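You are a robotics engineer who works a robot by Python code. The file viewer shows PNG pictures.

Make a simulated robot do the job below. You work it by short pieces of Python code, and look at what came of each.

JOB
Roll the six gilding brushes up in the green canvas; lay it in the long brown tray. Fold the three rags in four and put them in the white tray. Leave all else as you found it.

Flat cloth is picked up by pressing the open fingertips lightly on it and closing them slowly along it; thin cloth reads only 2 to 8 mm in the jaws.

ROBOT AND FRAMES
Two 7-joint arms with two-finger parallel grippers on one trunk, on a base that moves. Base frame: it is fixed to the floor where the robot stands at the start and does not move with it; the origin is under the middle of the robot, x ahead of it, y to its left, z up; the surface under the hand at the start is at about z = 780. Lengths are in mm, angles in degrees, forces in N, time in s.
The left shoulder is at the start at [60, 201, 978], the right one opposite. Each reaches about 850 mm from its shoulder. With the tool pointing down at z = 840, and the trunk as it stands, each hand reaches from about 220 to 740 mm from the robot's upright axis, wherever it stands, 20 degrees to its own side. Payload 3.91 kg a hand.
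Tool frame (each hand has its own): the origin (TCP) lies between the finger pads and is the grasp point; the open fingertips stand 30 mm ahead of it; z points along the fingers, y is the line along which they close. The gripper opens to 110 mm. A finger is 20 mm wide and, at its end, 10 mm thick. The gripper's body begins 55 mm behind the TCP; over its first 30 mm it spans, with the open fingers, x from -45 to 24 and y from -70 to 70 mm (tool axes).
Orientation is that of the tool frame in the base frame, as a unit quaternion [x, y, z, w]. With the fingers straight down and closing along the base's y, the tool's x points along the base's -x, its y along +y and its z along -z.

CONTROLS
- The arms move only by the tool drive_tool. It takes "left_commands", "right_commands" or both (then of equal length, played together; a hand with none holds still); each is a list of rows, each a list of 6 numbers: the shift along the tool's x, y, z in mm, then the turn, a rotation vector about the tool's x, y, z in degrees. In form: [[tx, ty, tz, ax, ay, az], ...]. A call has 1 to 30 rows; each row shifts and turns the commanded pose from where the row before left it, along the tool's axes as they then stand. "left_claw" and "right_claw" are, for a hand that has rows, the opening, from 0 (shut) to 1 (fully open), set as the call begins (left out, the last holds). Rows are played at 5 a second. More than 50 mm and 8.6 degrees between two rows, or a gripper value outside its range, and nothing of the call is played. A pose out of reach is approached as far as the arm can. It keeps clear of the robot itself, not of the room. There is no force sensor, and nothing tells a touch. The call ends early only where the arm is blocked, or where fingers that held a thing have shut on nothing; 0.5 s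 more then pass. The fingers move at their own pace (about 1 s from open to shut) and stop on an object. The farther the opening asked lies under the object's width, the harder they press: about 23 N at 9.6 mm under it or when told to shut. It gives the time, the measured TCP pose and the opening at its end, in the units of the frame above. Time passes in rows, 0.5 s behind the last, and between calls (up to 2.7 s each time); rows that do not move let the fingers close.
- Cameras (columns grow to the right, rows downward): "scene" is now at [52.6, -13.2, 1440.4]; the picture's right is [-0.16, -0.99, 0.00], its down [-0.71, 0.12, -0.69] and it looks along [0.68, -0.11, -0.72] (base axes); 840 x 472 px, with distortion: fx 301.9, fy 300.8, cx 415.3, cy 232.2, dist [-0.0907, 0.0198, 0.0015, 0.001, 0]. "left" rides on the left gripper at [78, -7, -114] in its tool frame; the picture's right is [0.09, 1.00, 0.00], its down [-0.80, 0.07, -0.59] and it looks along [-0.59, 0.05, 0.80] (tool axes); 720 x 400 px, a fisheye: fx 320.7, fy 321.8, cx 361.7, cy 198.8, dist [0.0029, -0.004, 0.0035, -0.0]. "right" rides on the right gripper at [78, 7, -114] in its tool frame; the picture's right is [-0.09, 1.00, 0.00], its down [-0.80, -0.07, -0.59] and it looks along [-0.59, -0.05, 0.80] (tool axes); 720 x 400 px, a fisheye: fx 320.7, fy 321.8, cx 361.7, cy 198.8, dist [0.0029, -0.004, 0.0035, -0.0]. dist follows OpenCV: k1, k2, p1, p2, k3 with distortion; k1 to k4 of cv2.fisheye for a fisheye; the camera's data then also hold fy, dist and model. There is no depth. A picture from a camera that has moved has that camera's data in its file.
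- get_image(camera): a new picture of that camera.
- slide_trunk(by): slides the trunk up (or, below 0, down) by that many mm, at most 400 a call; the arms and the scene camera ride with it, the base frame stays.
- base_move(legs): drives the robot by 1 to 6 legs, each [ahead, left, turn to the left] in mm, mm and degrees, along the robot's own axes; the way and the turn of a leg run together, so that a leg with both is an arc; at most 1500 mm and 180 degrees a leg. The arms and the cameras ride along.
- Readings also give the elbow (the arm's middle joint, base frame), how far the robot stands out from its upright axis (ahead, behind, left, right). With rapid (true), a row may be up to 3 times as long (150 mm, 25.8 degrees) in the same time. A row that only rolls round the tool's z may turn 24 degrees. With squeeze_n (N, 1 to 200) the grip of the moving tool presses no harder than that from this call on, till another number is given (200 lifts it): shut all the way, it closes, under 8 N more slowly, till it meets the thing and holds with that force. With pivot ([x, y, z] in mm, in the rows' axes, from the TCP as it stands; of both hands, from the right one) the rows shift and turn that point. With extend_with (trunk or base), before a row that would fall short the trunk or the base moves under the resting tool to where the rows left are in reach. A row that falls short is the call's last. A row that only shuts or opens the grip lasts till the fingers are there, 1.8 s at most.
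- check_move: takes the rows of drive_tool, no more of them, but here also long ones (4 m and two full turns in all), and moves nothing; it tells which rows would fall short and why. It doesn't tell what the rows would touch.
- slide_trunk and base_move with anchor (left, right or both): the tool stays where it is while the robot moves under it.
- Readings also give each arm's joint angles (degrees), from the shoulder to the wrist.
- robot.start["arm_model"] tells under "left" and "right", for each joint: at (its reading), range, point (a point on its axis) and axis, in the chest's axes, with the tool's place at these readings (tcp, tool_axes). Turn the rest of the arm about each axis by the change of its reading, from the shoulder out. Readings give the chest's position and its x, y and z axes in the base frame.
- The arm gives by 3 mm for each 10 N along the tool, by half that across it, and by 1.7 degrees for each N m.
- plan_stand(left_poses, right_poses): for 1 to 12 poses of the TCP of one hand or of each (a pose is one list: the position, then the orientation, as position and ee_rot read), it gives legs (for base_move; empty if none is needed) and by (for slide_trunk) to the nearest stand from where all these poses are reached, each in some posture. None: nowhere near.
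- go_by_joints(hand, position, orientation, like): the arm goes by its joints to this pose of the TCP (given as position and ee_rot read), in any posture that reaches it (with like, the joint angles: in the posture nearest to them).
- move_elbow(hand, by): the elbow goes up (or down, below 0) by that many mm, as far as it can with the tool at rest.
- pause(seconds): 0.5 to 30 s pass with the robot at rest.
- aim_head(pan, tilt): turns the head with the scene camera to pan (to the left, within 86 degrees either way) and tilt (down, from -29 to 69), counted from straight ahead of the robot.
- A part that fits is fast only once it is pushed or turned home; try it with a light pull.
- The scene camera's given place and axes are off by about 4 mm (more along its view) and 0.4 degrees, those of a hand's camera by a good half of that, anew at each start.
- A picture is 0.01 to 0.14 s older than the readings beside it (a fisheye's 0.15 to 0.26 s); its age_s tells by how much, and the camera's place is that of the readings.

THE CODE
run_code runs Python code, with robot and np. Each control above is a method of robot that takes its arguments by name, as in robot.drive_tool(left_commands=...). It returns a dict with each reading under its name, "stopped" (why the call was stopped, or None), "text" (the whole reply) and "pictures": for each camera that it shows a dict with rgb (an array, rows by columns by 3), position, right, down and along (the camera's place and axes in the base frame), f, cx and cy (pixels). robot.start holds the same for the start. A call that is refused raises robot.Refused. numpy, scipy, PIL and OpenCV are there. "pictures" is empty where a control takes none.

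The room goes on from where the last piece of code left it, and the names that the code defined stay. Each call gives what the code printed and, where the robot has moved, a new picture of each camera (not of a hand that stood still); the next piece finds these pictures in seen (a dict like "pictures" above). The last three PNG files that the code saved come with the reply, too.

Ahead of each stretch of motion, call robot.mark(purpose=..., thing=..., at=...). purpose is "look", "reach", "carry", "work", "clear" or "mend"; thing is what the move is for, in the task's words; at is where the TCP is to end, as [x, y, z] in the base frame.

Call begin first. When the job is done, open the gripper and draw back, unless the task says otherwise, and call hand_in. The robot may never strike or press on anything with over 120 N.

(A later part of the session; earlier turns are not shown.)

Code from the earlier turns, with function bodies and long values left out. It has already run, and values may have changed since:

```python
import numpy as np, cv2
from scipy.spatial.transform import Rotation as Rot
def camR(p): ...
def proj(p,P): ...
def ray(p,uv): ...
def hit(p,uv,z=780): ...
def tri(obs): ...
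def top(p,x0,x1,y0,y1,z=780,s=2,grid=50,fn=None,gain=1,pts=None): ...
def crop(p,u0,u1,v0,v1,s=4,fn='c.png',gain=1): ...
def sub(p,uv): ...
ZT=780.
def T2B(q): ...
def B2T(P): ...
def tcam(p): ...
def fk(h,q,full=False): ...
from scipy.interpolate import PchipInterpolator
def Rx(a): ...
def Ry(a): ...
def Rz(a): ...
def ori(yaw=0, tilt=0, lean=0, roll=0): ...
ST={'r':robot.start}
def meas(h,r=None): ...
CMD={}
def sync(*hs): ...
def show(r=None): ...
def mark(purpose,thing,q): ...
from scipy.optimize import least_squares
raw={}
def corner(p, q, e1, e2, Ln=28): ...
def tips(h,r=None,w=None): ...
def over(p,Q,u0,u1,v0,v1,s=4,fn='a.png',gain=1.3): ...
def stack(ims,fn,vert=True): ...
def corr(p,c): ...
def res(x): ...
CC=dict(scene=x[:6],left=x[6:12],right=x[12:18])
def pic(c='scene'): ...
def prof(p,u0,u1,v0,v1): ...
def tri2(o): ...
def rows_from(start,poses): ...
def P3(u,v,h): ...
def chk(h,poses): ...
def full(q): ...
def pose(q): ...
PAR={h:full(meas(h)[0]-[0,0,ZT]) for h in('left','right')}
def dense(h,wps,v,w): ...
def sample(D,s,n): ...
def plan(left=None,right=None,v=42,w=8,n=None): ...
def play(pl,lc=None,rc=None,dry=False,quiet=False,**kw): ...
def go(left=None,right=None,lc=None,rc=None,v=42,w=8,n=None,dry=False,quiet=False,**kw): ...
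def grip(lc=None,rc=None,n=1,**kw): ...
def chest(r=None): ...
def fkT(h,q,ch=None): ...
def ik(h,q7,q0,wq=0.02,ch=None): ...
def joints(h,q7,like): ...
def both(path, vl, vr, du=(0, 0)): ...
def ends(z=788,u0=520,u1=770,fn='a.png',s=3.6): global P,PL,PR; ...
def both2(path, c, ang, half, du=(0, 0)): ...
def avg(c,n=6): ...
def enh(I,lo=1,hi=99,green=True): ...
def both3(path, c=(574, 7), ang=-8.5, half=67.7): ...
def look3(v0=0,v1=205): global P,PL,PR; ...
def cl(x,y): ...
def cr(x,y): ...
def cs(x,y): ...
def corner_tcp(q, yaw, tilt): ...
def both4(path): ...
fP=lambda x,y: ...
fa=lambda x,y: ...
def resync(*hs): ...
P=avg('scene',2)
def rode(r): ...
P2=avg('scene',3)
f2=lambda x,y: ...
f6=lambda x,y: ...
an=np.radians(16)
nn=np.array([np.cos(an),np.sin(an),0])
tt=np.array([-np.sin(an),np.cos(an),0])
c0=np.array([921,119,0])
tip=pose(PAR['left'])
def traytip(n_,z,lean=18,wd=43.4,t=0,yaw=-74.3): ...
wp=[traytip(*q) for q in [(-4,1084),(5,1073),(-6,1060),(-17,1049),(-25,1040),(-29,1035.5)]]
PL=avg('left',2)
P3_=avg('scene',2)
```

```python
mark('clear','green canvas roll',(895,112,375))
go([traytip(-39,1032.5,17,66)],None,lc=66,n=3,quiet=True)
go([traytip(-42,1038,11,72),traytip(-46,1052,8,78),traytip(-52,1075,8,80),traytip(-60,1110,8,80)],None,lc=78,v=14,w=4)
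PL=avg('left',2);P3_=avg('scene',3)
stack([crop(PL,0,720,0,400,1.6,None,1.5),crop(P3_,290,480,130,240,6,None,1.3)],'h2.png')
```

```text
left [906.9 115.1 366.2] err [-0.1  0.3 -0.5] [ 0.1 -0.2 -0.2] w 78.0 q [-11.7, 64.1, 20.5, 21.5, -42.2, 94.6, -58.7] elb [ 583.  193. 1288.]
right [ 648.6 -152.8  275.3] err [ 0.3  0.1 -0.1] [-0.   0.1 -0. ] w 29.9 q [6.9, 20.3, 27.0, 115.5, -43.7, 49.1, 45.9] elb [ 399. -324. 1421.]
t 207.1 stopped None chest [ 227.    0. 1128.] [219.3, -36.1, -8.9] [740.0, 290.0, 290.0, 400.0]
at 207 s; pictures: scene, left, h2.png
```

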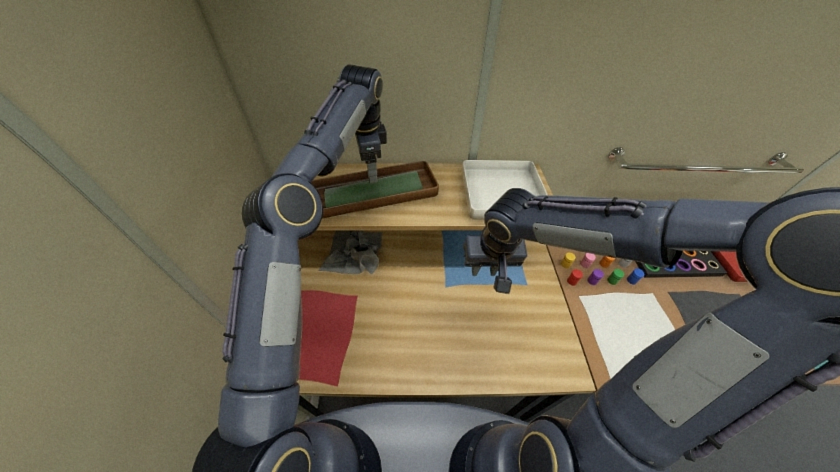

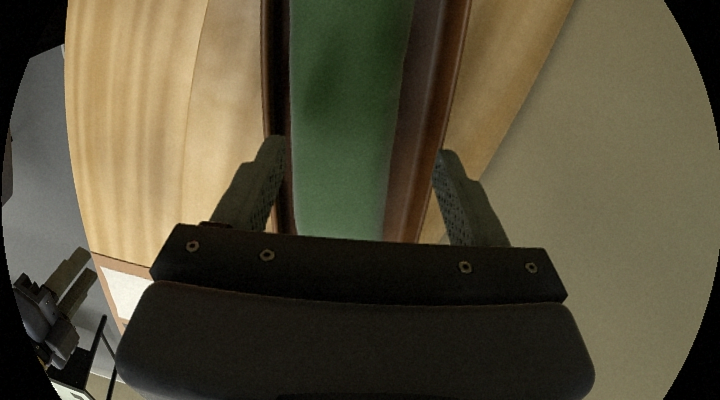

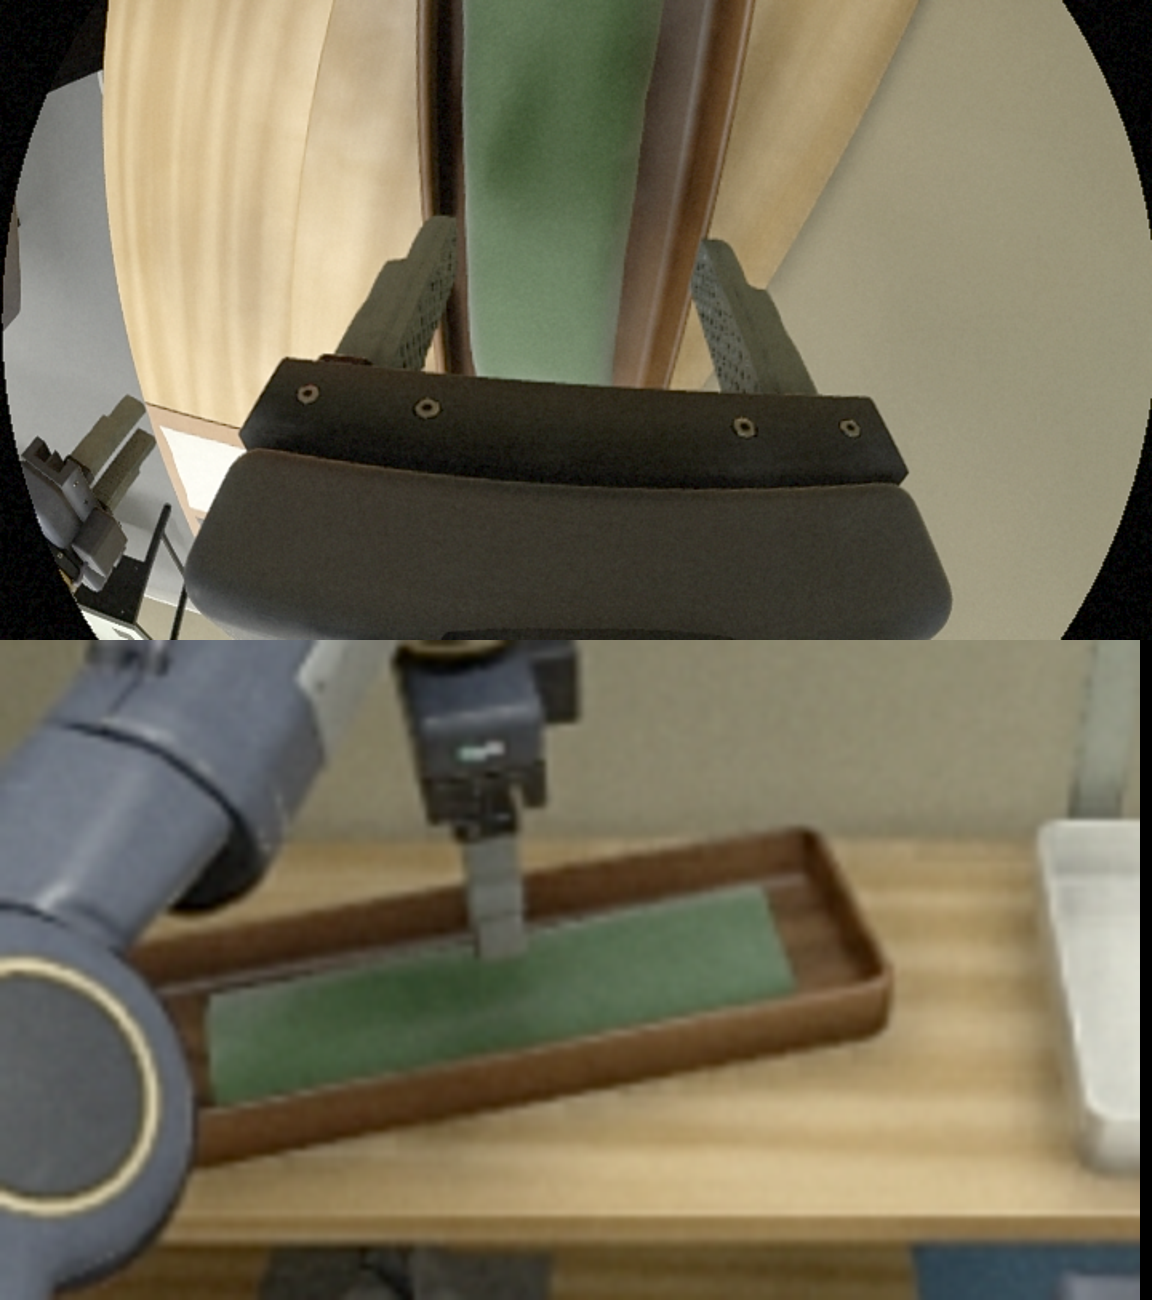

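```python
P4=avg('scene',8);PR=avg('right',4)
stack([top(PL,820,1010,-80,320,z=1042,s=2.4,grid=20,gain=1.6)],'h2.png')
stack([top(P4,740,1064,40,400,z=782,s=2.4,grid=50,gain=1.9),top(corr(raw['s0'],CC['scene']),740,1064,40,400,z=782,s=2.4,grid=50,gain=1.9)],'g.png',vert=False)
print(raw.keys())
```

```text
dict_keys(['s0', 'l0', 'r0', 's1', 's2', 'l2', 'r2'])
at 207 s; pictures: h2.png, g.png
```

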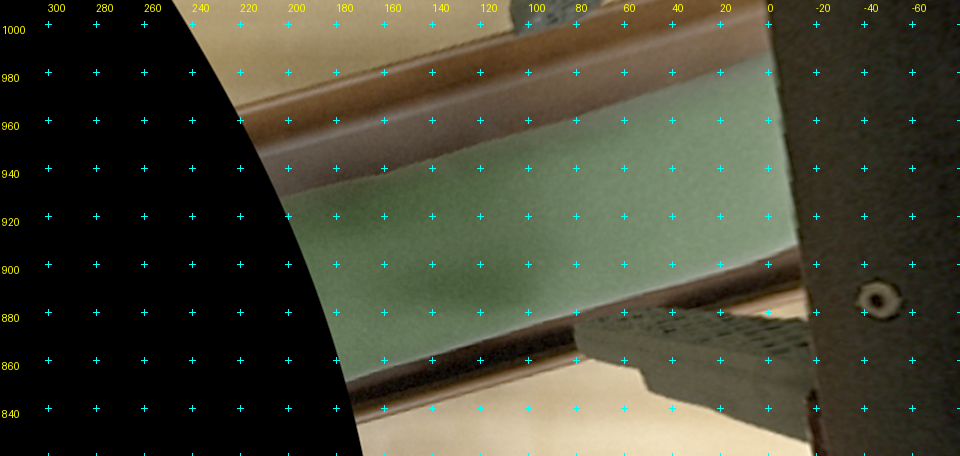

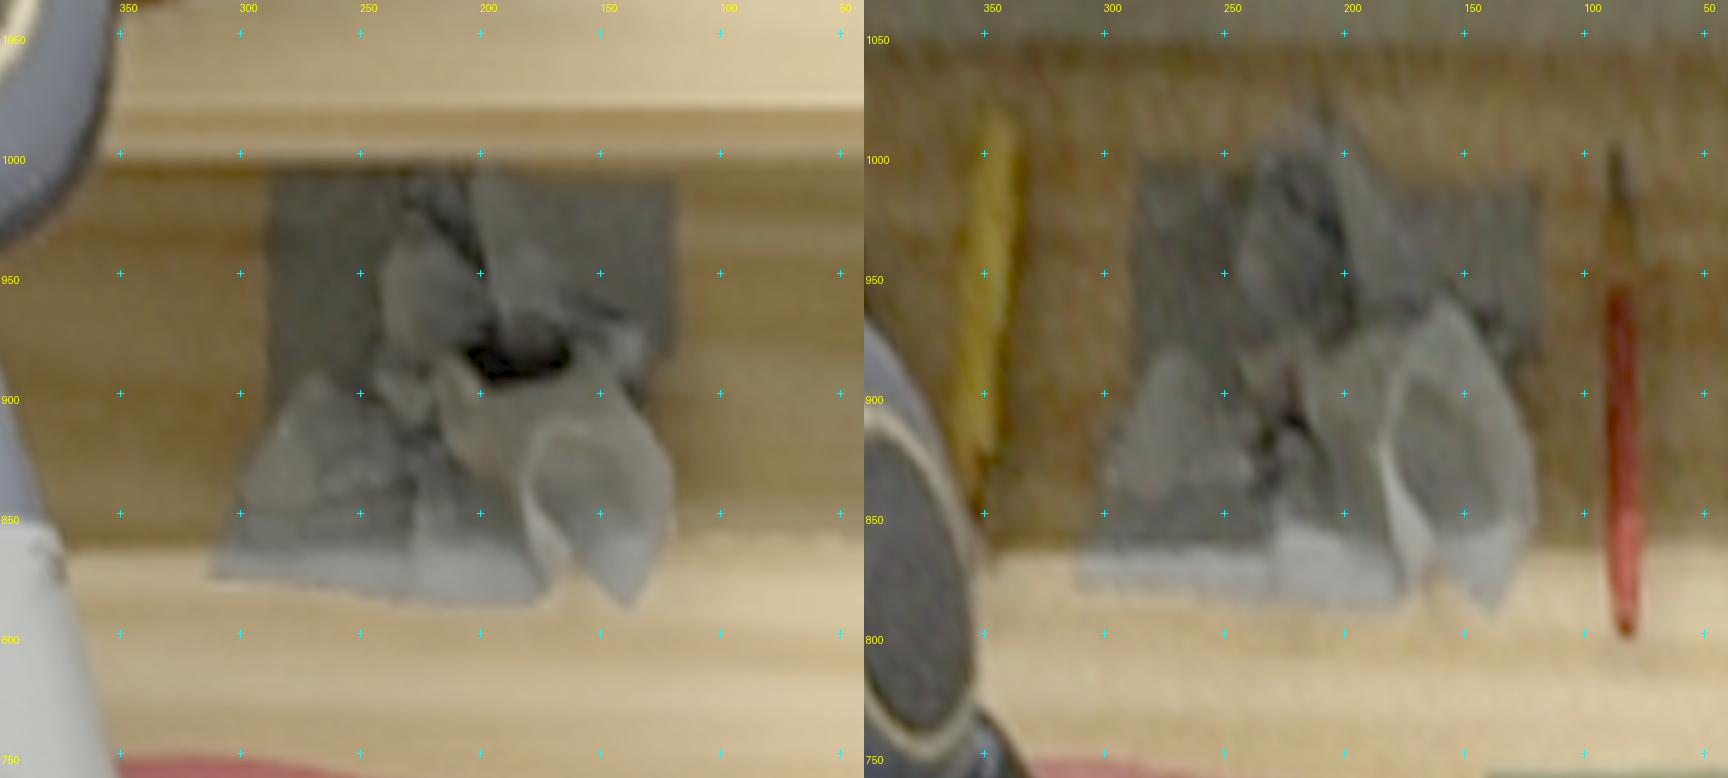

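```python
stack([top(P,440,790,140,490,z=781,s=2,grid=50,gain=1.4),top(P2,440,790,140,490,z=781,s=2,grid=50,gain=1.4)],'g.png',vert=False)
def segd(a0,a1,b0,b1):
    s=np.linspace(0,1,25)[:,None];A=a0+s*(a1-a0);B=b0+s*(b1-b0);return np.linalg.norm(A[:,None]-B[None],axis=2).min()
def track(h,Q,q0=None,ch=None):
    q=np.array(q0 if q0 is not None else ST['r'][h+'_joint angles'],float);o=[]
    for x in Q:
        q,e=ik(h,x,q,ch=ch);o.append((q,e,fkT(h,q,ch)))
    return o
def sim(L,R,every=2,**k):
    pl=plan(L,R,**k);N=len(next(iter(pl.values())))
    T={h:track(h,pl[h] if h in pl else [PAR[h]]*N) for h in('left','right')}
    for i in sorted(set(list(range(0,N,every))+[N-1])):
        ch={h:[T[h][i][2][2][1],T[h][i][2][2][3],T[h][i][2][2][5],T[h][i][2][0]] for h in T}
        d=[[segd(ch['left'][a_],ch['left'][a_+1],ch['right'][b_],ch['right'][b_+1]) for b_ in range(3)] for a_ in range(3)]
        print(i,*[f"{h[0]} q{T[h][i][0].round().astype(int).tolist()} e{T[h][i][1]:.0f} elb{ch[h][1].round().astype(int).tolist()} wr{ch[h][2].round().astype(int).tolist()}" for h in T],'gap',round(np.min(d)),np.unravel_index(np.argmin(d),(3,3))[0],np.unravel_index(np.argmin(d),(3,3))[1])
L=[(790,160,370,-55,5,5),(700,250,270,-25,12,0),(722,300,140,-6,12,0),(728,305,75,-4.6,12,0),(728,305,30,-4.6,12,0)]
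R=[(590,-40,240,0,8),(520,160,160,-3,3),(497,300,100,-4.6,0),(496,323,70,-4.6,0),(496,323,30,-4.6,0)]
sim(L,R)
go(L,R,dry=True)
```

```text
0 l q[-9, 58, 21, 34, -41, 91, -52] e0 elb[568, 220, 1313] wr[859, 114, 1351] r q[4, 22, 27, 116, -45, 50, 51] e0 elb[410, -317, 1420] wr[597, -133, 1251] gap 331 1 1
2 l q[-3, 41, 21, 62, -35, 80, -36] e0 elb[508, 277, 1371] wr[791, 147, 1353] r q[-8, 29, 27, 119, -47, 50, 66] e0 elb[444, -284, 1414] wr[570, -65, 1231] gap 312 1 1
4 l q[3, 29, 20, 81, -30, 71, -24] e0 elb[448, 312, 1403] wr[730, 193, 1341] r q[-19, 38, 27, 116, -49, 50, 80] e0 elb[481, -230, 1401] wr[547, 5, 1207] gap 268 2 2
6 l q[10, 21, 17, 97, -26, 56, -18] e0 elb[408, 330, 1416] wr[681, 241, 1294] r q[-29, 49, 25, 110, -50, 50, 91] e0 elb[506, -163, 1380] wr[527, 75, 1180] gap 232 2 2
8 l q[14, 23, 11, 105, -28, 43, -9] e0 elb[413, 338, 1410] wr[662, 276, 1232] r q[-37, 60, 25, 101, -49, 51, 97] e0 elb[516, -94, 1349] wr[511, 146, 1151] gap 205 2 1
10 l q[14, 31, 4, 104, -32, 33, 2] e0 elb[455, 340, 1385] wr[672, 297, 1166] r q[-44, 71, 26, 86, -47, 54, 98] e0 elb[515, -32, 1308] wr[503, 220, 1124] gap 174 1 1
12 l q[14, 41, -2, 101, -34, 24, 7] e0 elb[503, 339, 1347] wr[683, 307, 1094] r q[-50, 83, 27, 68, -45, 59, 96] e0 elb[502, 25, 1253] wr[497, 291, 1091] gap 153 1 1
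14 l q[14, 51, -6, 98, -36, 16, 10] e0 elb[542, 334, 1303] wr[686, 308, 1027] r q[-53, 94, 26, 56, -46, 58, 93] e0 elb[490, 58, 1197] wr[496, 323, 1033] gap 148 0 1
15 l q[14, 54, -7, 97, -37, 14, 10] e0 elb[551, 333, 1291] wr[686, 308, 1011] r q[-53, 96, 25, 55, -46, 57, 93] e0 elb[490, 61, 1184] wr[496, 323, 1015] gap 151 0 1
16 rows: every row is in reach
at 207 s; pictures: scene, g.png
```

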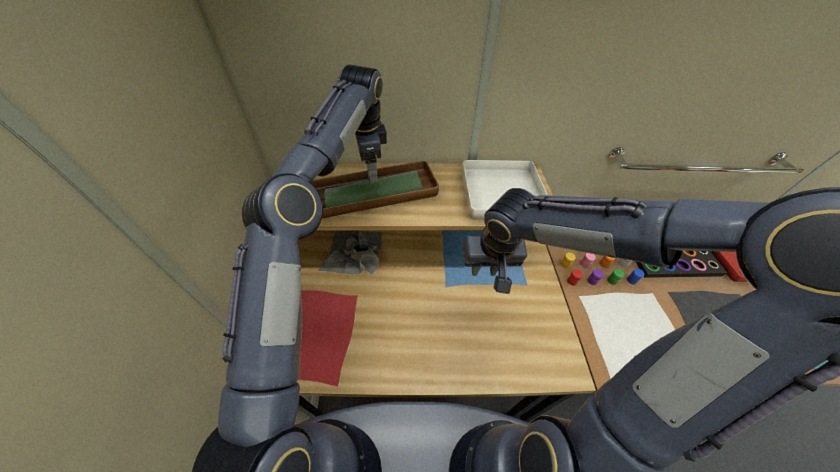

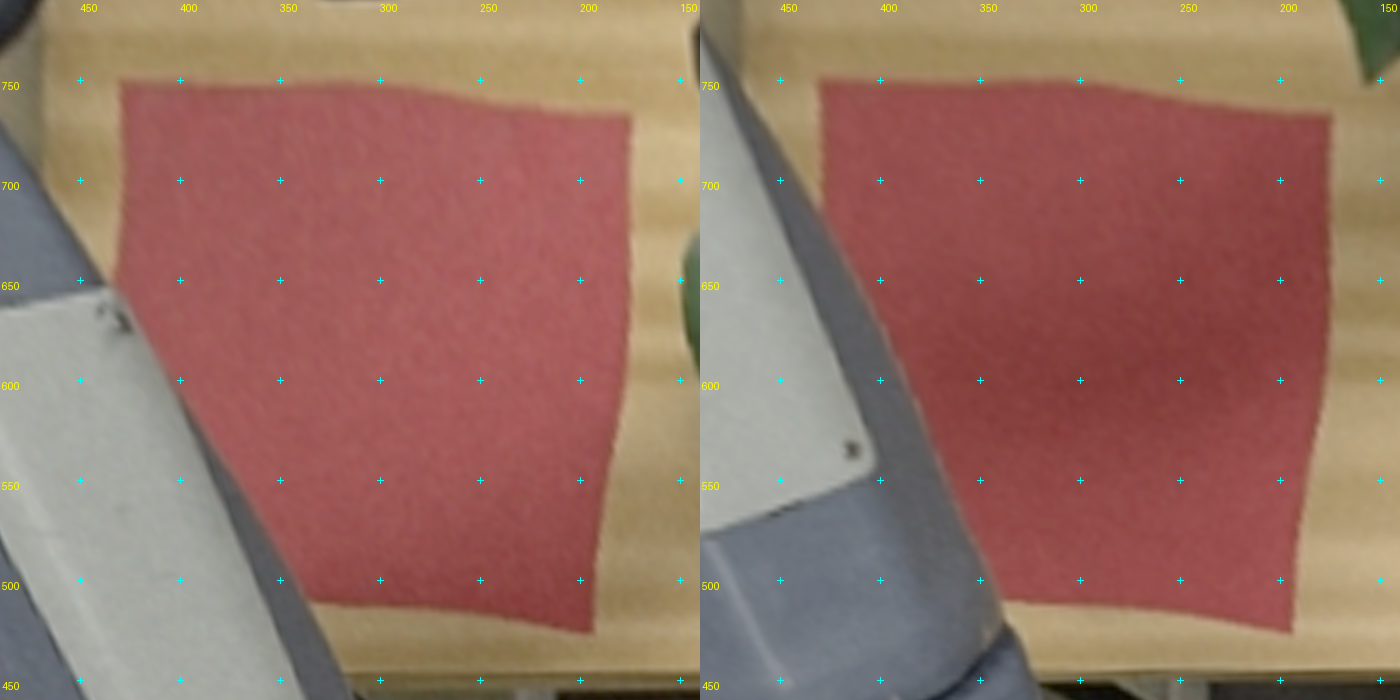

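```python
mark('reach','red rag',(731,303,29))
L=[(790,160,370,-55,5,5),(700,245,270,-25,10,0),(718,295,150,-7,8,0),(728,303,85,-4.6,8,0)]
R=[(590,-40,240,0,8),(525,160,165,-3,3),(505,295,110,-4.6,0),(503,322,85,-4.6,0)]
pl=plan(L,R);print(len(pl['left']))
play(pl,lc=32,rc=32)
PL=avg('left',3);PR=avg('right',3)
stack([top(PL,440,790,140,490,z=781,s=2,grid=50,gain=1.4),top(PR,440,790,140,490,z=781,s=2,grid=50,gain=1.4)],'g.png',vert=False)
```

```text
15
left [727.8 303.5  83.9] err [-0.2  0.5 -1.1] [-0.2  0.3  0. ] w 32.0 q [16.0, 46.6, 0.1, 97.3, -36.7, 27.7, 9.8] elb [ 521.  344. 1323.]
right [502.8 323.4  84.4] err [-0.2  1.4 -0.6] [ 0.  -0.1 -0.3] w 33.0 q [-52.4, 89.6, 26.5, 57.9, -44.0, 60.9, 92.8] elb [ 490.   48. 1222.]
t 211.3 stopped None chest [ 226.    2. 1128.] [219.3, -36.1, -8.9] [540.0, 290.0, 410.0, 300.0]
at 211 s; pictures: scene, right, left, g.png
```

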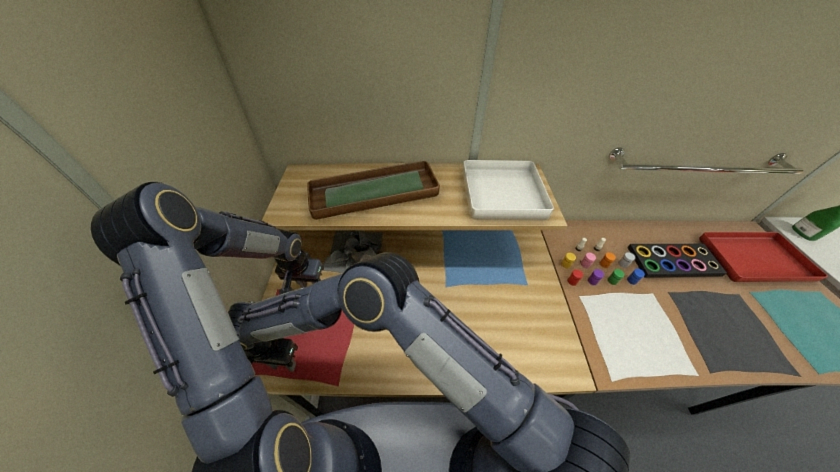

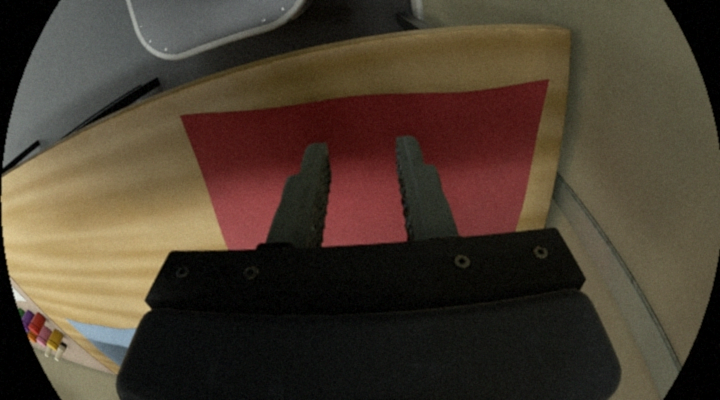

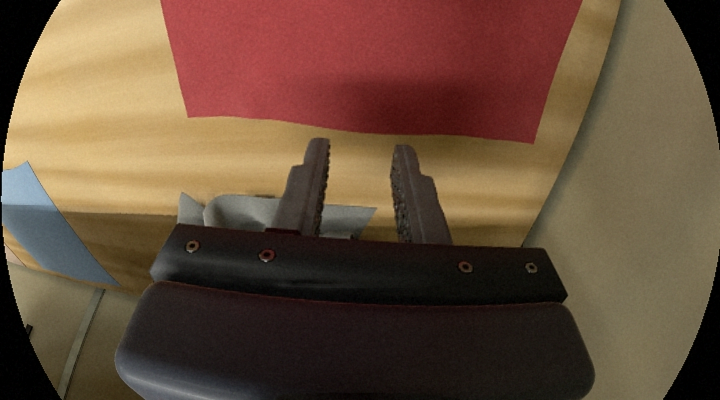

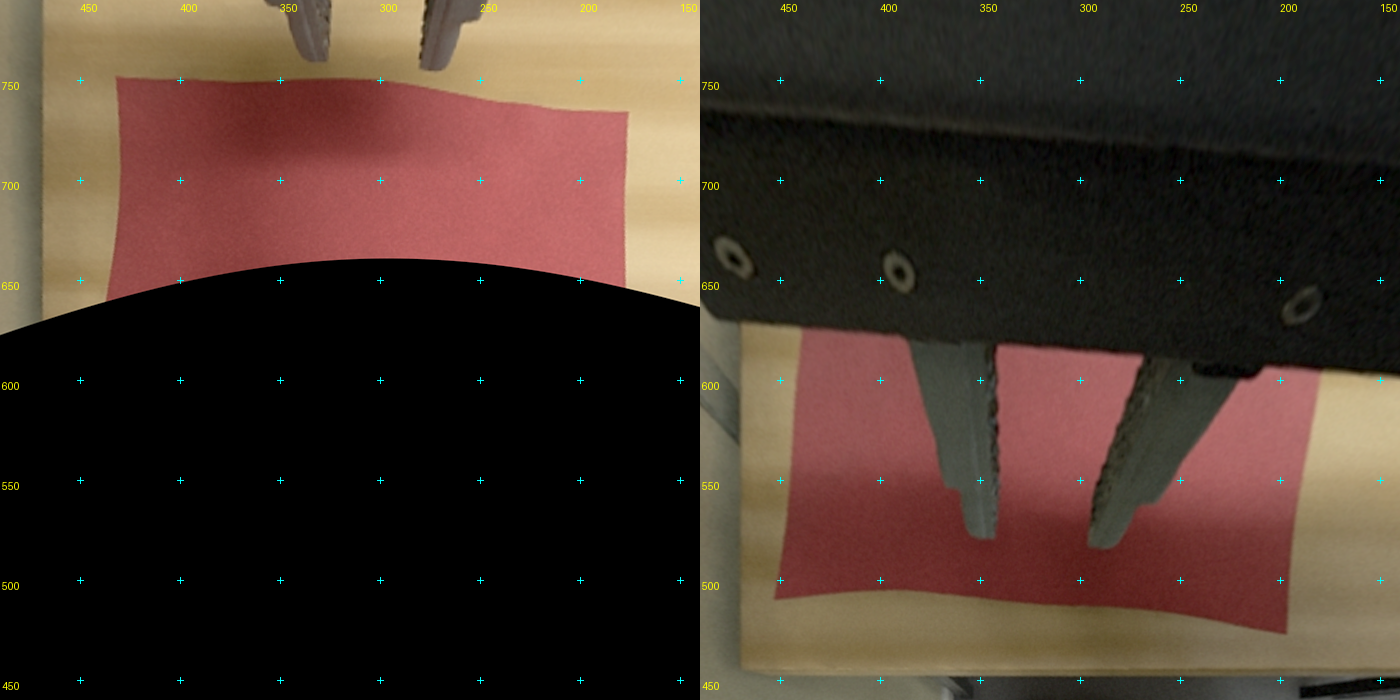

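```python
go([(732,304.5,30,-4.6,8,0)],[(503,322.3,29,-4.6,0)],v=18)
grip(lc=0,rc=0,squeeze_n=7)
def hands(fn='h2.png',g=1.5,s=1.5):
    global PL,PR
    PL=avg('left',2);PR=avg('right',2)
    stack([crop(PL,100,620,0,260,s,None,g),crop(PR,100,620,0,260,s,None,g)],fn,vert=False)
hands()
```

```text
left [731.6 304.7  31.9] err [-0.4  0.2  1.9] [-0.1  0.3  0.1] w 32.0 q [16.3, 54.4, -2.7, 93.7, -38.1, 22.7, 11.0] elb [ 549.  341. 1285.]
right [503.5 324.3  31.9] err [0.5 2.  2.9] [0.2 0.  0. ] w 31.5 q [-51.8, 96.1, 25.8, 54.6, -46.2, 57.5, 92.3] elb [ 492.   59. 1184.]
t 213.3 stopped None chest [ 225.    2. 1127.] [219.2, -36.1, -8.9] [540.0, 290.0, 410.0, 300.0]
left [732.5 304.1  31.9] err [ 0.5 -0.4  1.9] [0.2 0.2 0.2] w 2.0 q [15.9, 54.5, -3.1, 93.7, -38.1, 22.4, 11.4] elb [ 550.  339. 1286.]
right [503.7 324.2  31.9] err [0.7 1.9 2.9] [ 0.2 -0.2 -0.2] w 2.0 q [-52.0, 96.0, 25.5, 54.6, -46.1, 57.4, 92.8] elb [ 491.   59. 1185.]
t 215.9 stopped None chest [ 226.    2. 1127.] [219.3, -36.1, -8.9] [540.0, 290.0, 410.0, 300.0]
at 216 s; pictures: scene, right, left, h2.png
```

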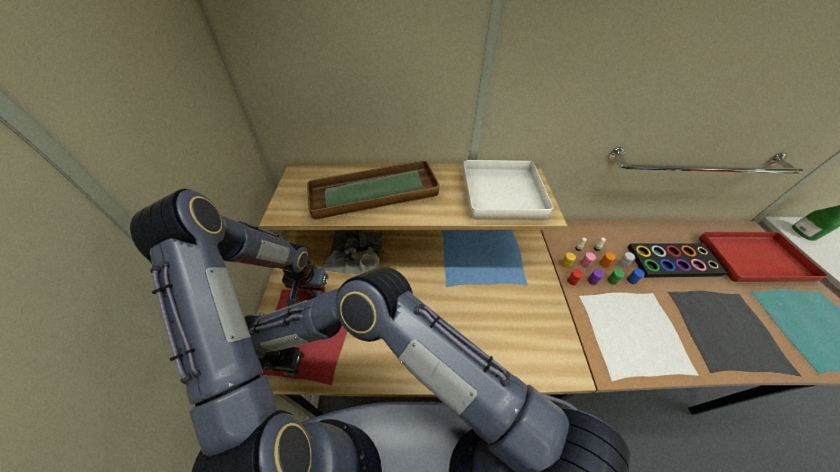

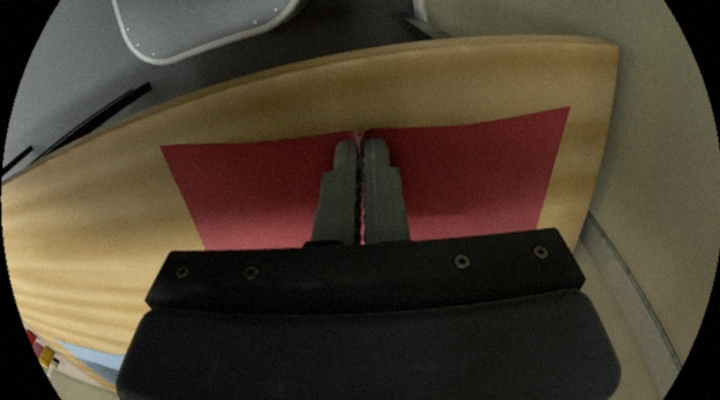

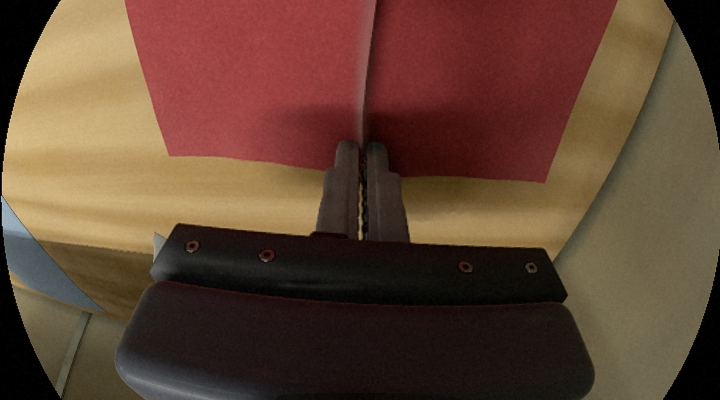

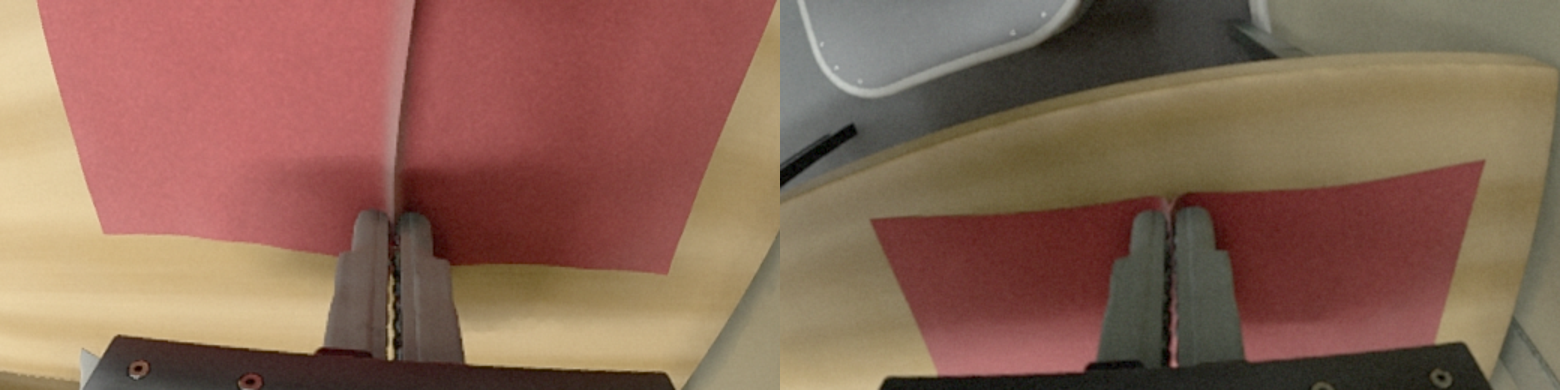

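```python
def tcp_of(tp,yaw,tilt,lean):
    R=ori(yaw,tilt,lean);return np.r_[np.array(tp,float)-30*R[:,2],yaw,tilt,lean,0]
def tip_of(h):
    q=PAR[h];return q[:3]+30*ori(*q[3:7])[:,2]
PS={}
def pair_state(kind):
    # centre u,v,h of the fingertips, angle of the line, half spacing, lean, tilt left, tilt right, height difference
    l,r=tip_of('left'),tip_of('right');c=(l+r)/2;d=(l-r)/2
    ang=np.degrees(np.arctan2(d[1],d[0]))-(0 if kind=='U' else 90)
    return np.array([*c,ang,np.hypot(d[0],d[1]),PAR['left'][5],PAR['left'][4],PAR['right'][4],d[2],PAR['left'][3]-ang,PAR['right'][3]-ang])
def pair_pose(x,kind):
    an_=np.radians(x[3]+(0 if kind=='U' else 90));d=np.array([x[4]*np.cos(an_),x[4]*np.sin(an_),x[8]])
    return tcp_of(x[:3]+d,x[3]+x[9],x[6],x[5]),tcp_of(x[:3]-d,x[3]+x[10],x[7],x[5] if kind=='U' else -x[5])
KEYS=dict(u=0,v=1,h=2,a=3,s=4,lean=5,tl=6,tr=7,dh=8,yl=9,yr=10)
def pair_plan(kind,wps,v=30,w=6,n=None):
    Q=[pair_state(kind)]
    for wp in wps:
        x=Q[-1].copy()
        for k,val in wp.items(): x[KEYS[k]]=val
        Q.append(x)
    Q=np.array(Q);c=np.r_[0,np.cumsum(np.maximum(np.maximum(np.linalg.norm(np.diff(Q[:,:3],axis=0),axis=1)/v,np.abs(np.diff(Q[:,[3,5,6,7]],axis=0)).max(1)/w),1e-2))]
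    D=PchipInterpolator(c,Q)(np.linspace(0,c[-1],400));T=np.array([pair_pose(x,kind) for x in D]);ds=np.zeros(399)
    for j in(0,1):
        Rs=Rot.from_matrix(np.array([ori(*q[3:]) for q in T[:,j]]))
        ds=np.maximum(ds,np.maximum(np.linalg.norm(np.diff(T[:,j,:3],axis=0),axis=1)/v,np.degrees((Rs[:-1].inv()*Rs[1:]).magnitude())/w))
    s=np.r_[0,np.cumsum(ds+1e-9)];N=n or int(np.ceil(s[-1]+(1.2 if s[-1]>3 else 0)))
    X=sample_any(D,s,N);T=np.array([pair_pose(x,kind) for x in X]);return dict(left=T[:,0],right=T[:,1])
def sample_any(D,s,n):
    sp=np.ones(n)
    if n>=4: sp[0]=.5;sp[-1]=.45
    if n>=7: sp[-2]=.8;sp[1]=.8
    t=np.cumsum(sp)/sp.sum()*s[-1]
    return np.array([np.interp(t,s,D[:,k]) for k in range(D.shape[1])]).T
x=pair_state('U');print(x.round(1),np.round(pair_pose(x,'U'),1))
pl=pair_plan('U',[dict(u=617,v=305,h=45,dh=0),dict(u=611,v=260,h=112,a=-3),dict(u=608,v=180,h=138,a=-1),dict(v=105,h=132,a=0)],v=26)
play(pl,dry=True)
mark('work','red rag',(608,-70,38))
play(pl,squeeze_n=13)
hands()
```

```text
[ 6.196e+02  3.132e+02 -4.000e-01 -4.400e+00  1.169e+02  0.000e+00
  8.000e+00  0.000e+00  6.000e-01 -2.000e-01 -2.000e-01] [[732.  304.5  30.   -4.6   8.    0.    0. ]
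 [503.  322.3  29.   -4.6   0.    0.    0. ]]
13 rows: every row is in reach
left [720.3 104.6 161.4] err [-0.5 -0.4 -0.3] [ 0.   0.1 -0. ] w 2.0 q [-14.2, 44.7, -1.0, 100.2, -35.6, 37.1, 41.2] elb [ 516.  228. 1372.]
right [491.  106.  162.1] err [-0.   1.   0.1] [-0.3 -0.1 -0.1] w 2.0 q [-34.0, 55.6, 26.9, 110.7, -49.4, 47.4, 97.0] elb [ 515. -121. 1360.]
t 219.1 stopped None chest [2.260e+02 1.000e+00 1.127e+03] [219.3, -36.1, -8.9] [530.0, 290.0, 290.0, 300.0]
at 221 s; pictures: scene, right, left, h2.png
```

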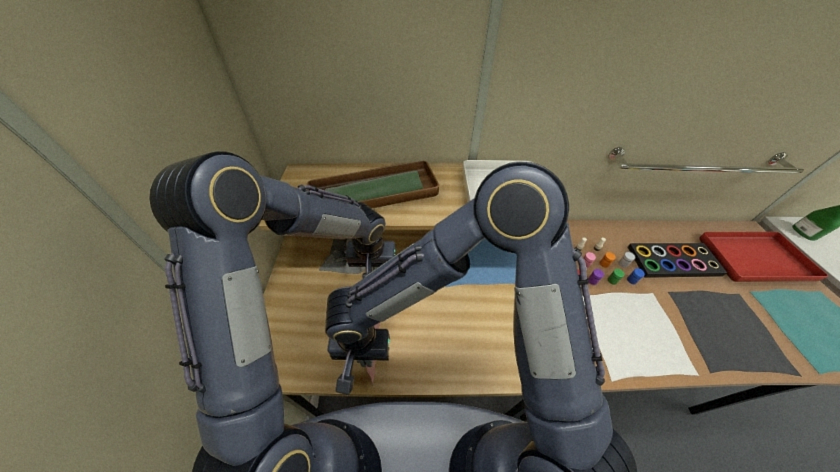

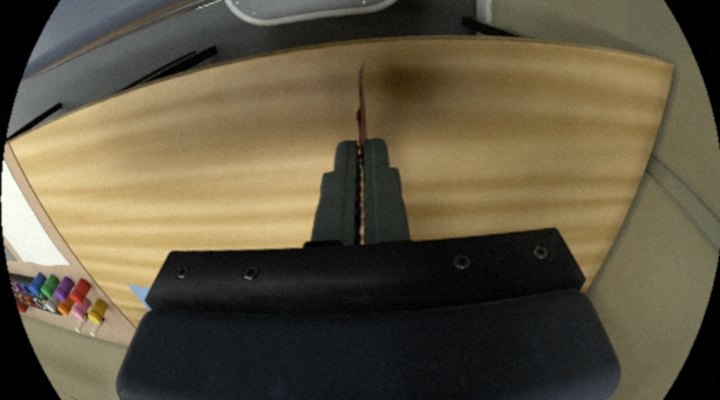

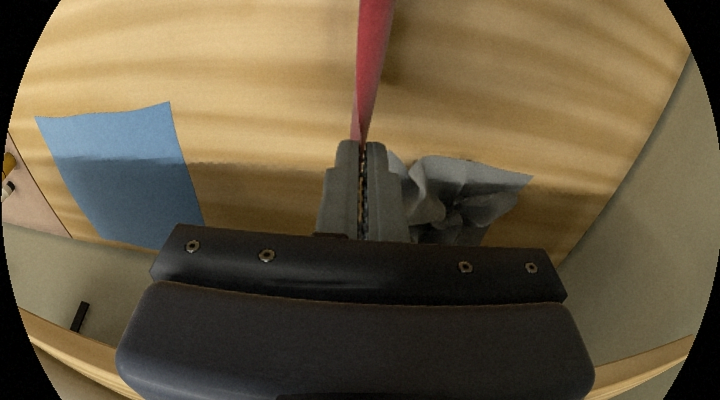

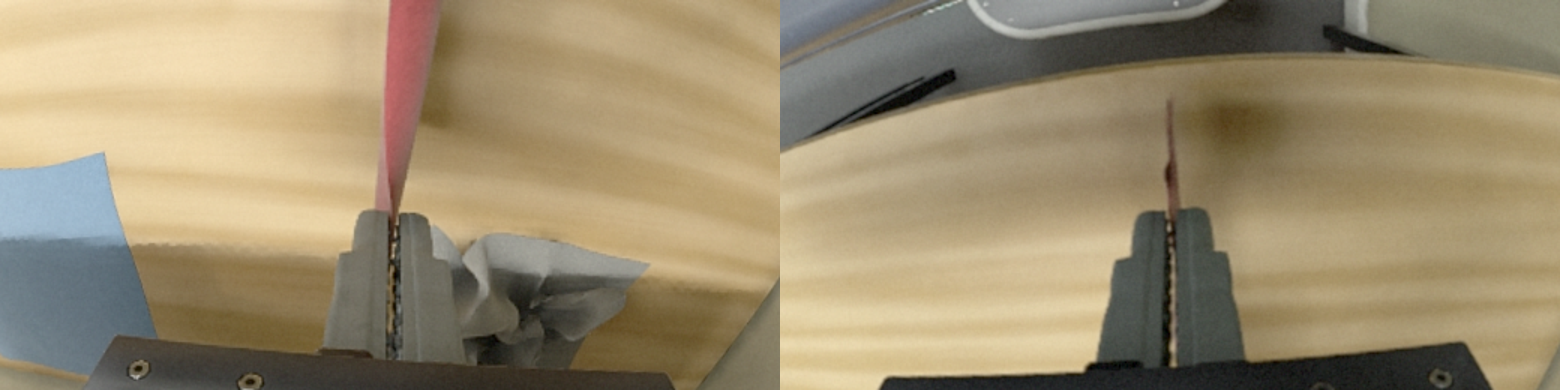

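```python
pl=pair_plan('U',[dict(v=72,h=114,lean=-4),dict(v=32,h=87,lean=-11),dict(v=-12,h=50,lean=-19),dict(v=-52,h=18,lean=-25),dict(v=-70,h=10)],v=20)
play(pl,dry=True)
play(pl)
hands()
```

```text
12 rows: right hand would fall short: row 8, 9, 10, 11, 12 (row 8: the arm would meet the robot's body; short by 20.0 mm and 3.0 degrees; the last pose is in reach with the trunk moved by -100.0 mm; with extend_with the robot looks for a place from which the rows are in reach)
left [720.1  -6.7  73.5] err [-0.7 50.7 36.6] [ 5.1  0.2 -0.1] w 2.0 q [-8.2, 61.5, 7.9, 95.7, -30.3, 17.5, 40.0] elb [ 579.  217. 1293.]
right [491.2   8.1  88. ] err [ 0.1 65.4 50.8] [ 7.9  0.1 -0.2] w 2.0 q [-34.6, 63.3, 15.3, 116.0, -56.1, 48.9, 100.5] elb [ 532.  -93. 1329.]
t 222.6 stopped None chest [2.260e+02 1.000e+00 1.127e+03] [219.3, -36.1, -8.9] [530.0, 290.0, 290.0, 300.0]
at 223 s; pictures: scene, right, left, h2.png
```

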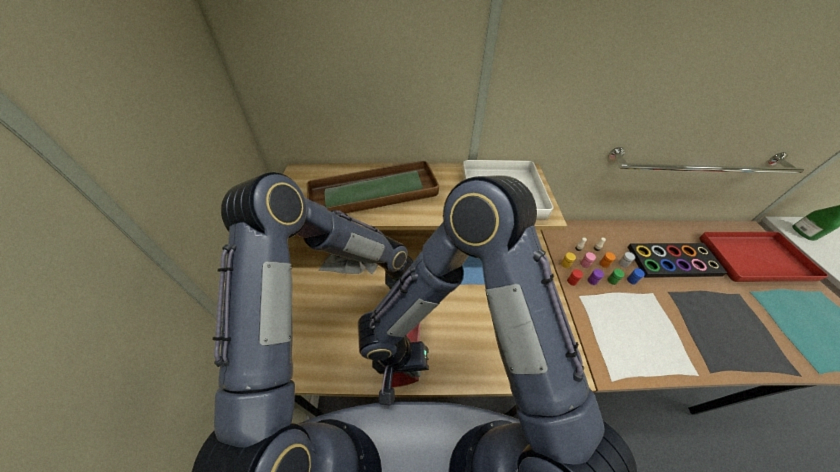

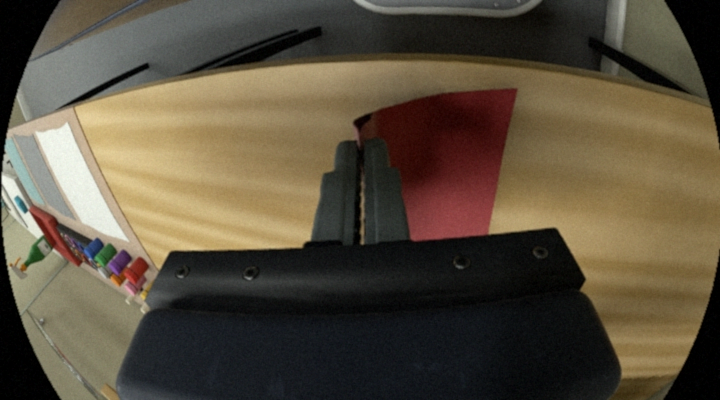

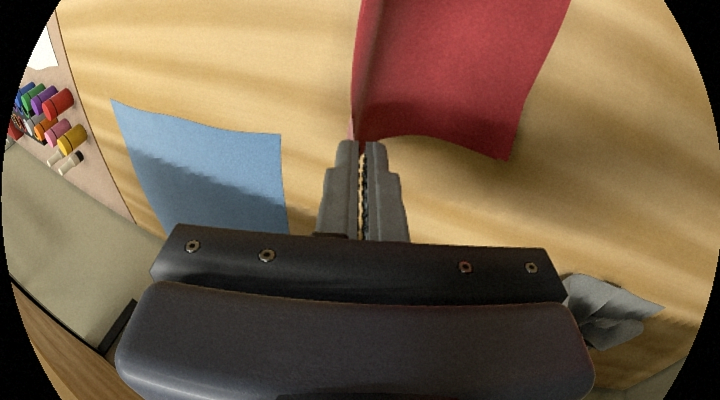

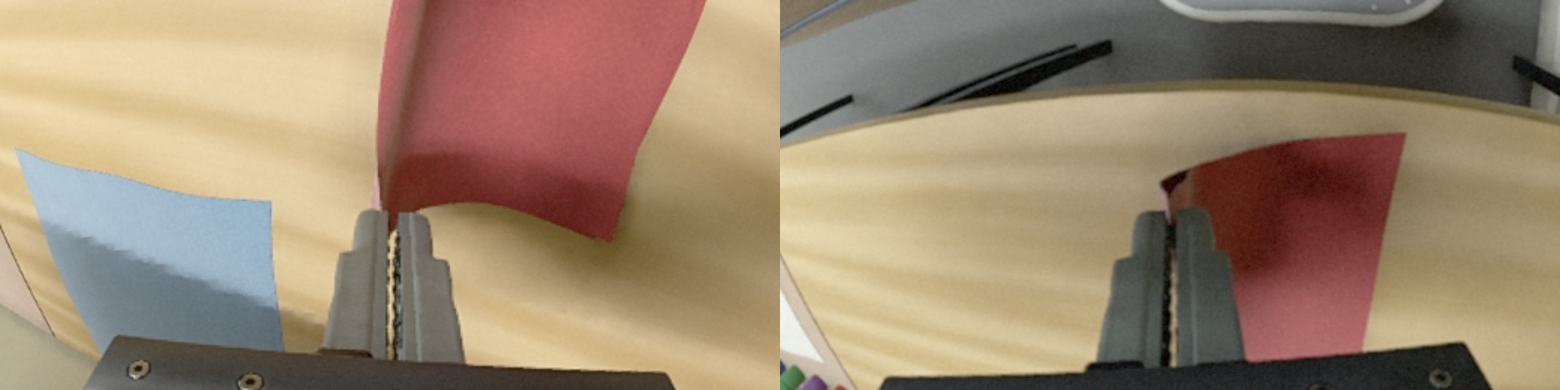

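```python
print(ST['r']['text'])
print(pl['left'][6:9].round(1),pl['right'][6:9].round(1))
def par_meas(h):
    p,R=meas(h)
    s=least_squares(lambda x:Rot.from_matrix(R@ori(*x).T).as_rotvec(),PAR[h][3:6]);return np.r_[p-[0,0,ZT],s.x,0]
print(par_meas('left').round(1),par_meas('right').round(1))
```

```text
t: 222.6
left_position: [710.9, -115.1, 853.5]
left_ee_rot: [0.064, 0.981, -0.177, 0.053]
left_gripper_width: 2.0
left_joint angles: [-8.2, 61.5, 7.9, 95.7, -30.3, 17.5, 40.0]
left_elbow: [605.0, 127.0, 1293.0]
right_position: [486.8, -66.0, 868.0]
right_ee_rot: [0.077, 0.986, -0.148, -0.013]
right_gripper_width: 2.0
right_joint angles: [-34.6, 63.3, 15.3, 116.0, -56.1, 48.9, 100.5]
right_elbow: [512.0, -172.0, 1329.0]
right hand out of reach, approached as far as the arm can: row 8 (row 8: the arm would meet the robot's body; short by 20.0 mm and 3.0 degrees)
left joints allow a turn about the tool's z of: [240.0, -210.0]
right joints allow a turn about the tool's z of: [0.0, -280.0]
trunk travel left (down, up): [-572.0, 18.0]
robot x, y, heading: [219.3, -36.1, -8.9]
stands out: [530.0, 290.0, 290.0, 300.0]
chest position: [224.0, -33.2, 1127.1]
chest axes: [[0.988, -0.1542, -0.0022], [0.1542, 0.988, -0.0003], [0.0023, 0.0, 1.0]]
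head pan, tilt: [0.0, 47.9]
[[ 7.208e+02  7.400e+00  8.740e+01 -2.000e-01  8.000e+00 -1.720e+01
   0.000e+00]
 [ 7.208e+02 -6.700e+00  7.390e+01 -2.000e-01  8.000e+00 -1.990e+01
   0.000e+00]
 [ 7.208e+02 -2.040e+01  5.990e+01 -2.000e-01  8.000e+00 -2.290e+01
   0.000e+00]] [[ 4.911e+02  7.500e+00  8.770e+01 -2.000e-01  0.000e+00 -1.720e+01
   0.000e+00]
 [ 4.911e+02 -6.600e+00  7.420e+01 -2.000e-01  0.000e+00 -1.990e+01
   0.000e+00]
 [ 4.911e+02 -2.030e+01  6.020e+01 -2.000e-01  0.000e+00 -2.290e+01
   0.000e+00]]
[ 7.201e+02 -6.700e+00  7.350e+01 -2.000e-01  7.700e+00 -1.990e+01
  0.000e+00] [ 4.912e+02  8.100e+00  8.800e+01 -2.000e-01 -2.000e-01 -1.710e+01
  0.000e+00]
at 223 s; pictures: none, as the robot has not moved
```

```python
print(robot.check_move(right_commands=[[0,0,0,0,0,0]],left_commands=[[0,0,0,0,0,0]])['text'])
PAR['left']=pl['left'][7].copy();CMD['left']=pose(PAR['left']);PAR['right']=par_meas('right');sync('right')
def ok(pl):
    N=len(next(iter(pl.values())));k=max(1,int(np.ceil(N/29)));idx=sorted(set(list(range(k-1,N,k))+[N-1]))
    t=robot.check_move(**{h+'_commands':rows_from(CMD[h],[pose(q) for q in Q[idx]]) for h,Q in pl.items()})['text']
    if 'every row is in reach' not in t: print(N,'rows:',t);return False
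    return True
def run(pl,**k):
    if not ok(pl): raise RuntimeError('not played')
    r=play(pl,**k)
    if 'out of reach' in r['text']: print(r['text']);raise RuntimeError('short')
    return r
print(pair_state('U').round(1))
for du,tr in[(10,-5),(15,-6),(20,-6),(20,-10),(28,-8)]:
    pl=pair_plan('U',[dict(u=608+du*.6,v=-35,h=34,lean=-22,tr=tr*.7,dh=0,a=0),dict(u=608+du,v=-60,h=17,lean=-25,tr=tr),dict(v=-85,h=10)],v=16)
    print(du,tr,ok(pl))
```

```text
every row is in reach
[ 6.080e+02 -8.800e+00  5.260e+01 -3.900e+00  1.172e+02 -1.990e+01
  8.000e+00 -2.000e-01 -6.700e+00  3.800e+00  3.700e+00]
8 rows: right hand would fall short: row 1, 2, 3, 4, 5, 6, 7, 8 (row 1: the arm would meet the robot's body; short by 7.0 mm and 3.0 degrees; the last pose is in reach with the trunk moved by -50.0 mm; with extend_with the robot looks for a place from which the rows are in reach)
10 -5 False
8 rows: right hand would fall short: row 1, 2, 3, 4, 5, 6, 7, 8 (row 1: the arm would meet the robot's body; short by 7.0 mm and 3.0 degrees; another posture of the arm reaches the last pose; with extend_with the robot looks for a place from which the rows are in reach)
15 -6 False
8 rows: right hand would fall short: row 1, 2, 3, 4, 5, 6, 7, 8 (row 1: the arm would meet the robot's body; short by 7.0 mm and 3.0 degrees; another posture of the arm reaches the last pose; with extend_with the robot looks for a place from which the rows are in reach)
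20 -6 False
8 rows: right hand would fall short: row 1 (row 1: the arm would meet the robot's body; short by 7.0 mm and 3.0 degrees; another posture of the arm reaches the last pose; with extend_with the robot looks for a place from which the rows are in reach)
20 -10 False
8 rows: right hand would fall short: row 1, 2, 3 (row 1: the arm would meet the robot's body; short by 7.0 mm and 3.0 degrees; another posture of the arm reaches the last pose; with extend_with the robot looks for a place from which the rows are in reach)
28 -8 False
at 223 s; pictures: scene
```

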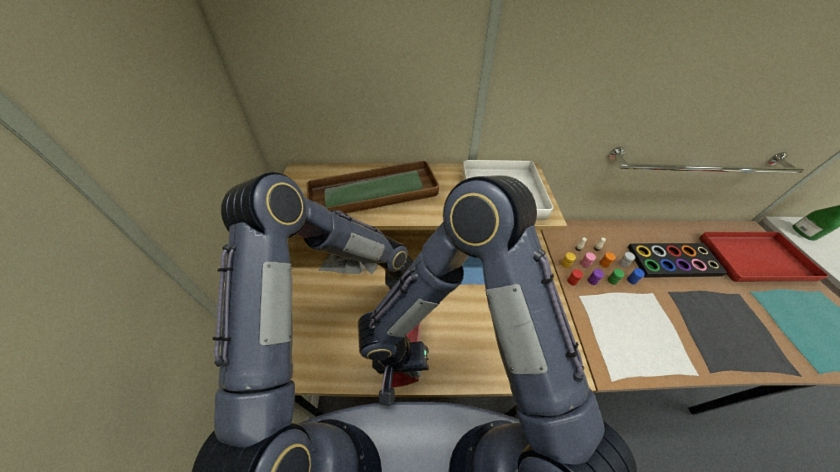

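```python
print(tip_of('left').round(1),tip_of('right').round(1))
def tw(u,v,h,yaw,tilt,lean): return tuple(tcp_of((u,v,h),yaw,tilt,lean))
for du,tr,yr in[(10,-8,0),(16,-8,0),(20,-10,0),(25,-10,0),(20,-10,8),(30,-6,0),(15,-14,0)]:
    L=[tw(725+du*.5,-24,42,-.2,8,-20),tw(725+du*.9,-44,27,-.2,8,-22),tw(725+du,-66,14,-.2,8,-24),tw(725+du,-88,10,-.2,8,-24)]
    R=[tw(491.2+du*.5,-14,50,yr*.5,tr*.6,-18),tw(491.2+du*.9,-42,28,yr,tr,-21),tw(491.2+du,-66,14,yr,tr,-24),tw(491.2+du,-88,10,yr,tr,-24)]
    pl=plan(L,R,v=16,w=5);print(du,tr,yr,ok(pl))
```

```text
[724.9 -16.8  45.9] [491.1  -0.8  59.3]
10 -8 0 True
16 -8 0 True
20 -10 0 True
25 -10 0 True
20 -10 8 True
30 -6 0 True
15 -14 0 True
at 223 s; pictures: scene
```

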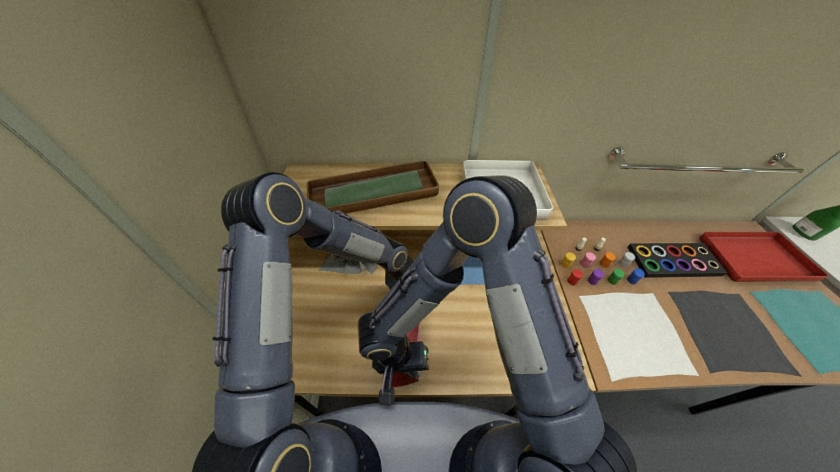

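```python
du,tr,yr=12,-8,0
L=[tw(725+du*.5,-24,42,-.2,8,-20),tw(725+du*.9,-44,27,-.2,8,-22),tw(725+du,-66,14,-.2,8,-24),tw(725+du,-92,10,-.2,8,-24)]
R=[tw(491.2+du*.5,-14,50,yr*.5,tr*.6,-18),tw(491.2+du*.9,-42,28,yr,tr,-21),tw(491.2+du,-66,14,yr,tr,-24),tw(491.2+du,-93,10,yr,tr,-24)]
run(plan(L,R,v=16,w=5))
hands()
```

```text
left [732.9 -80.1  37. ] err [ 0.  -0.2 -0.1] [-0.2  0.1 -0.2] w 2.2 q [-12.0, 72.8, 9.6, 85.0, -28.3, 15.3, 41.2] elb [ 600.  171. 1245.]
right [507.7 -80.5  37.7] err [0.3 0.4 0.6] [-0.1 -0.1  0. ] w 2.2 q [-23.8, 69.0, 7.4, 115.8, -59.7, 48.0, 92.7] elb [ 572. -124. 1286.]
t 225.1 stopped None chest [2.260e+02 1.000e+00 1.128e+03] [219.3, -36.1, -8.9] [550.0, 290.0, 290.0, 290.0]
at 225 s; pictures: scene, right, left, h2.png
```

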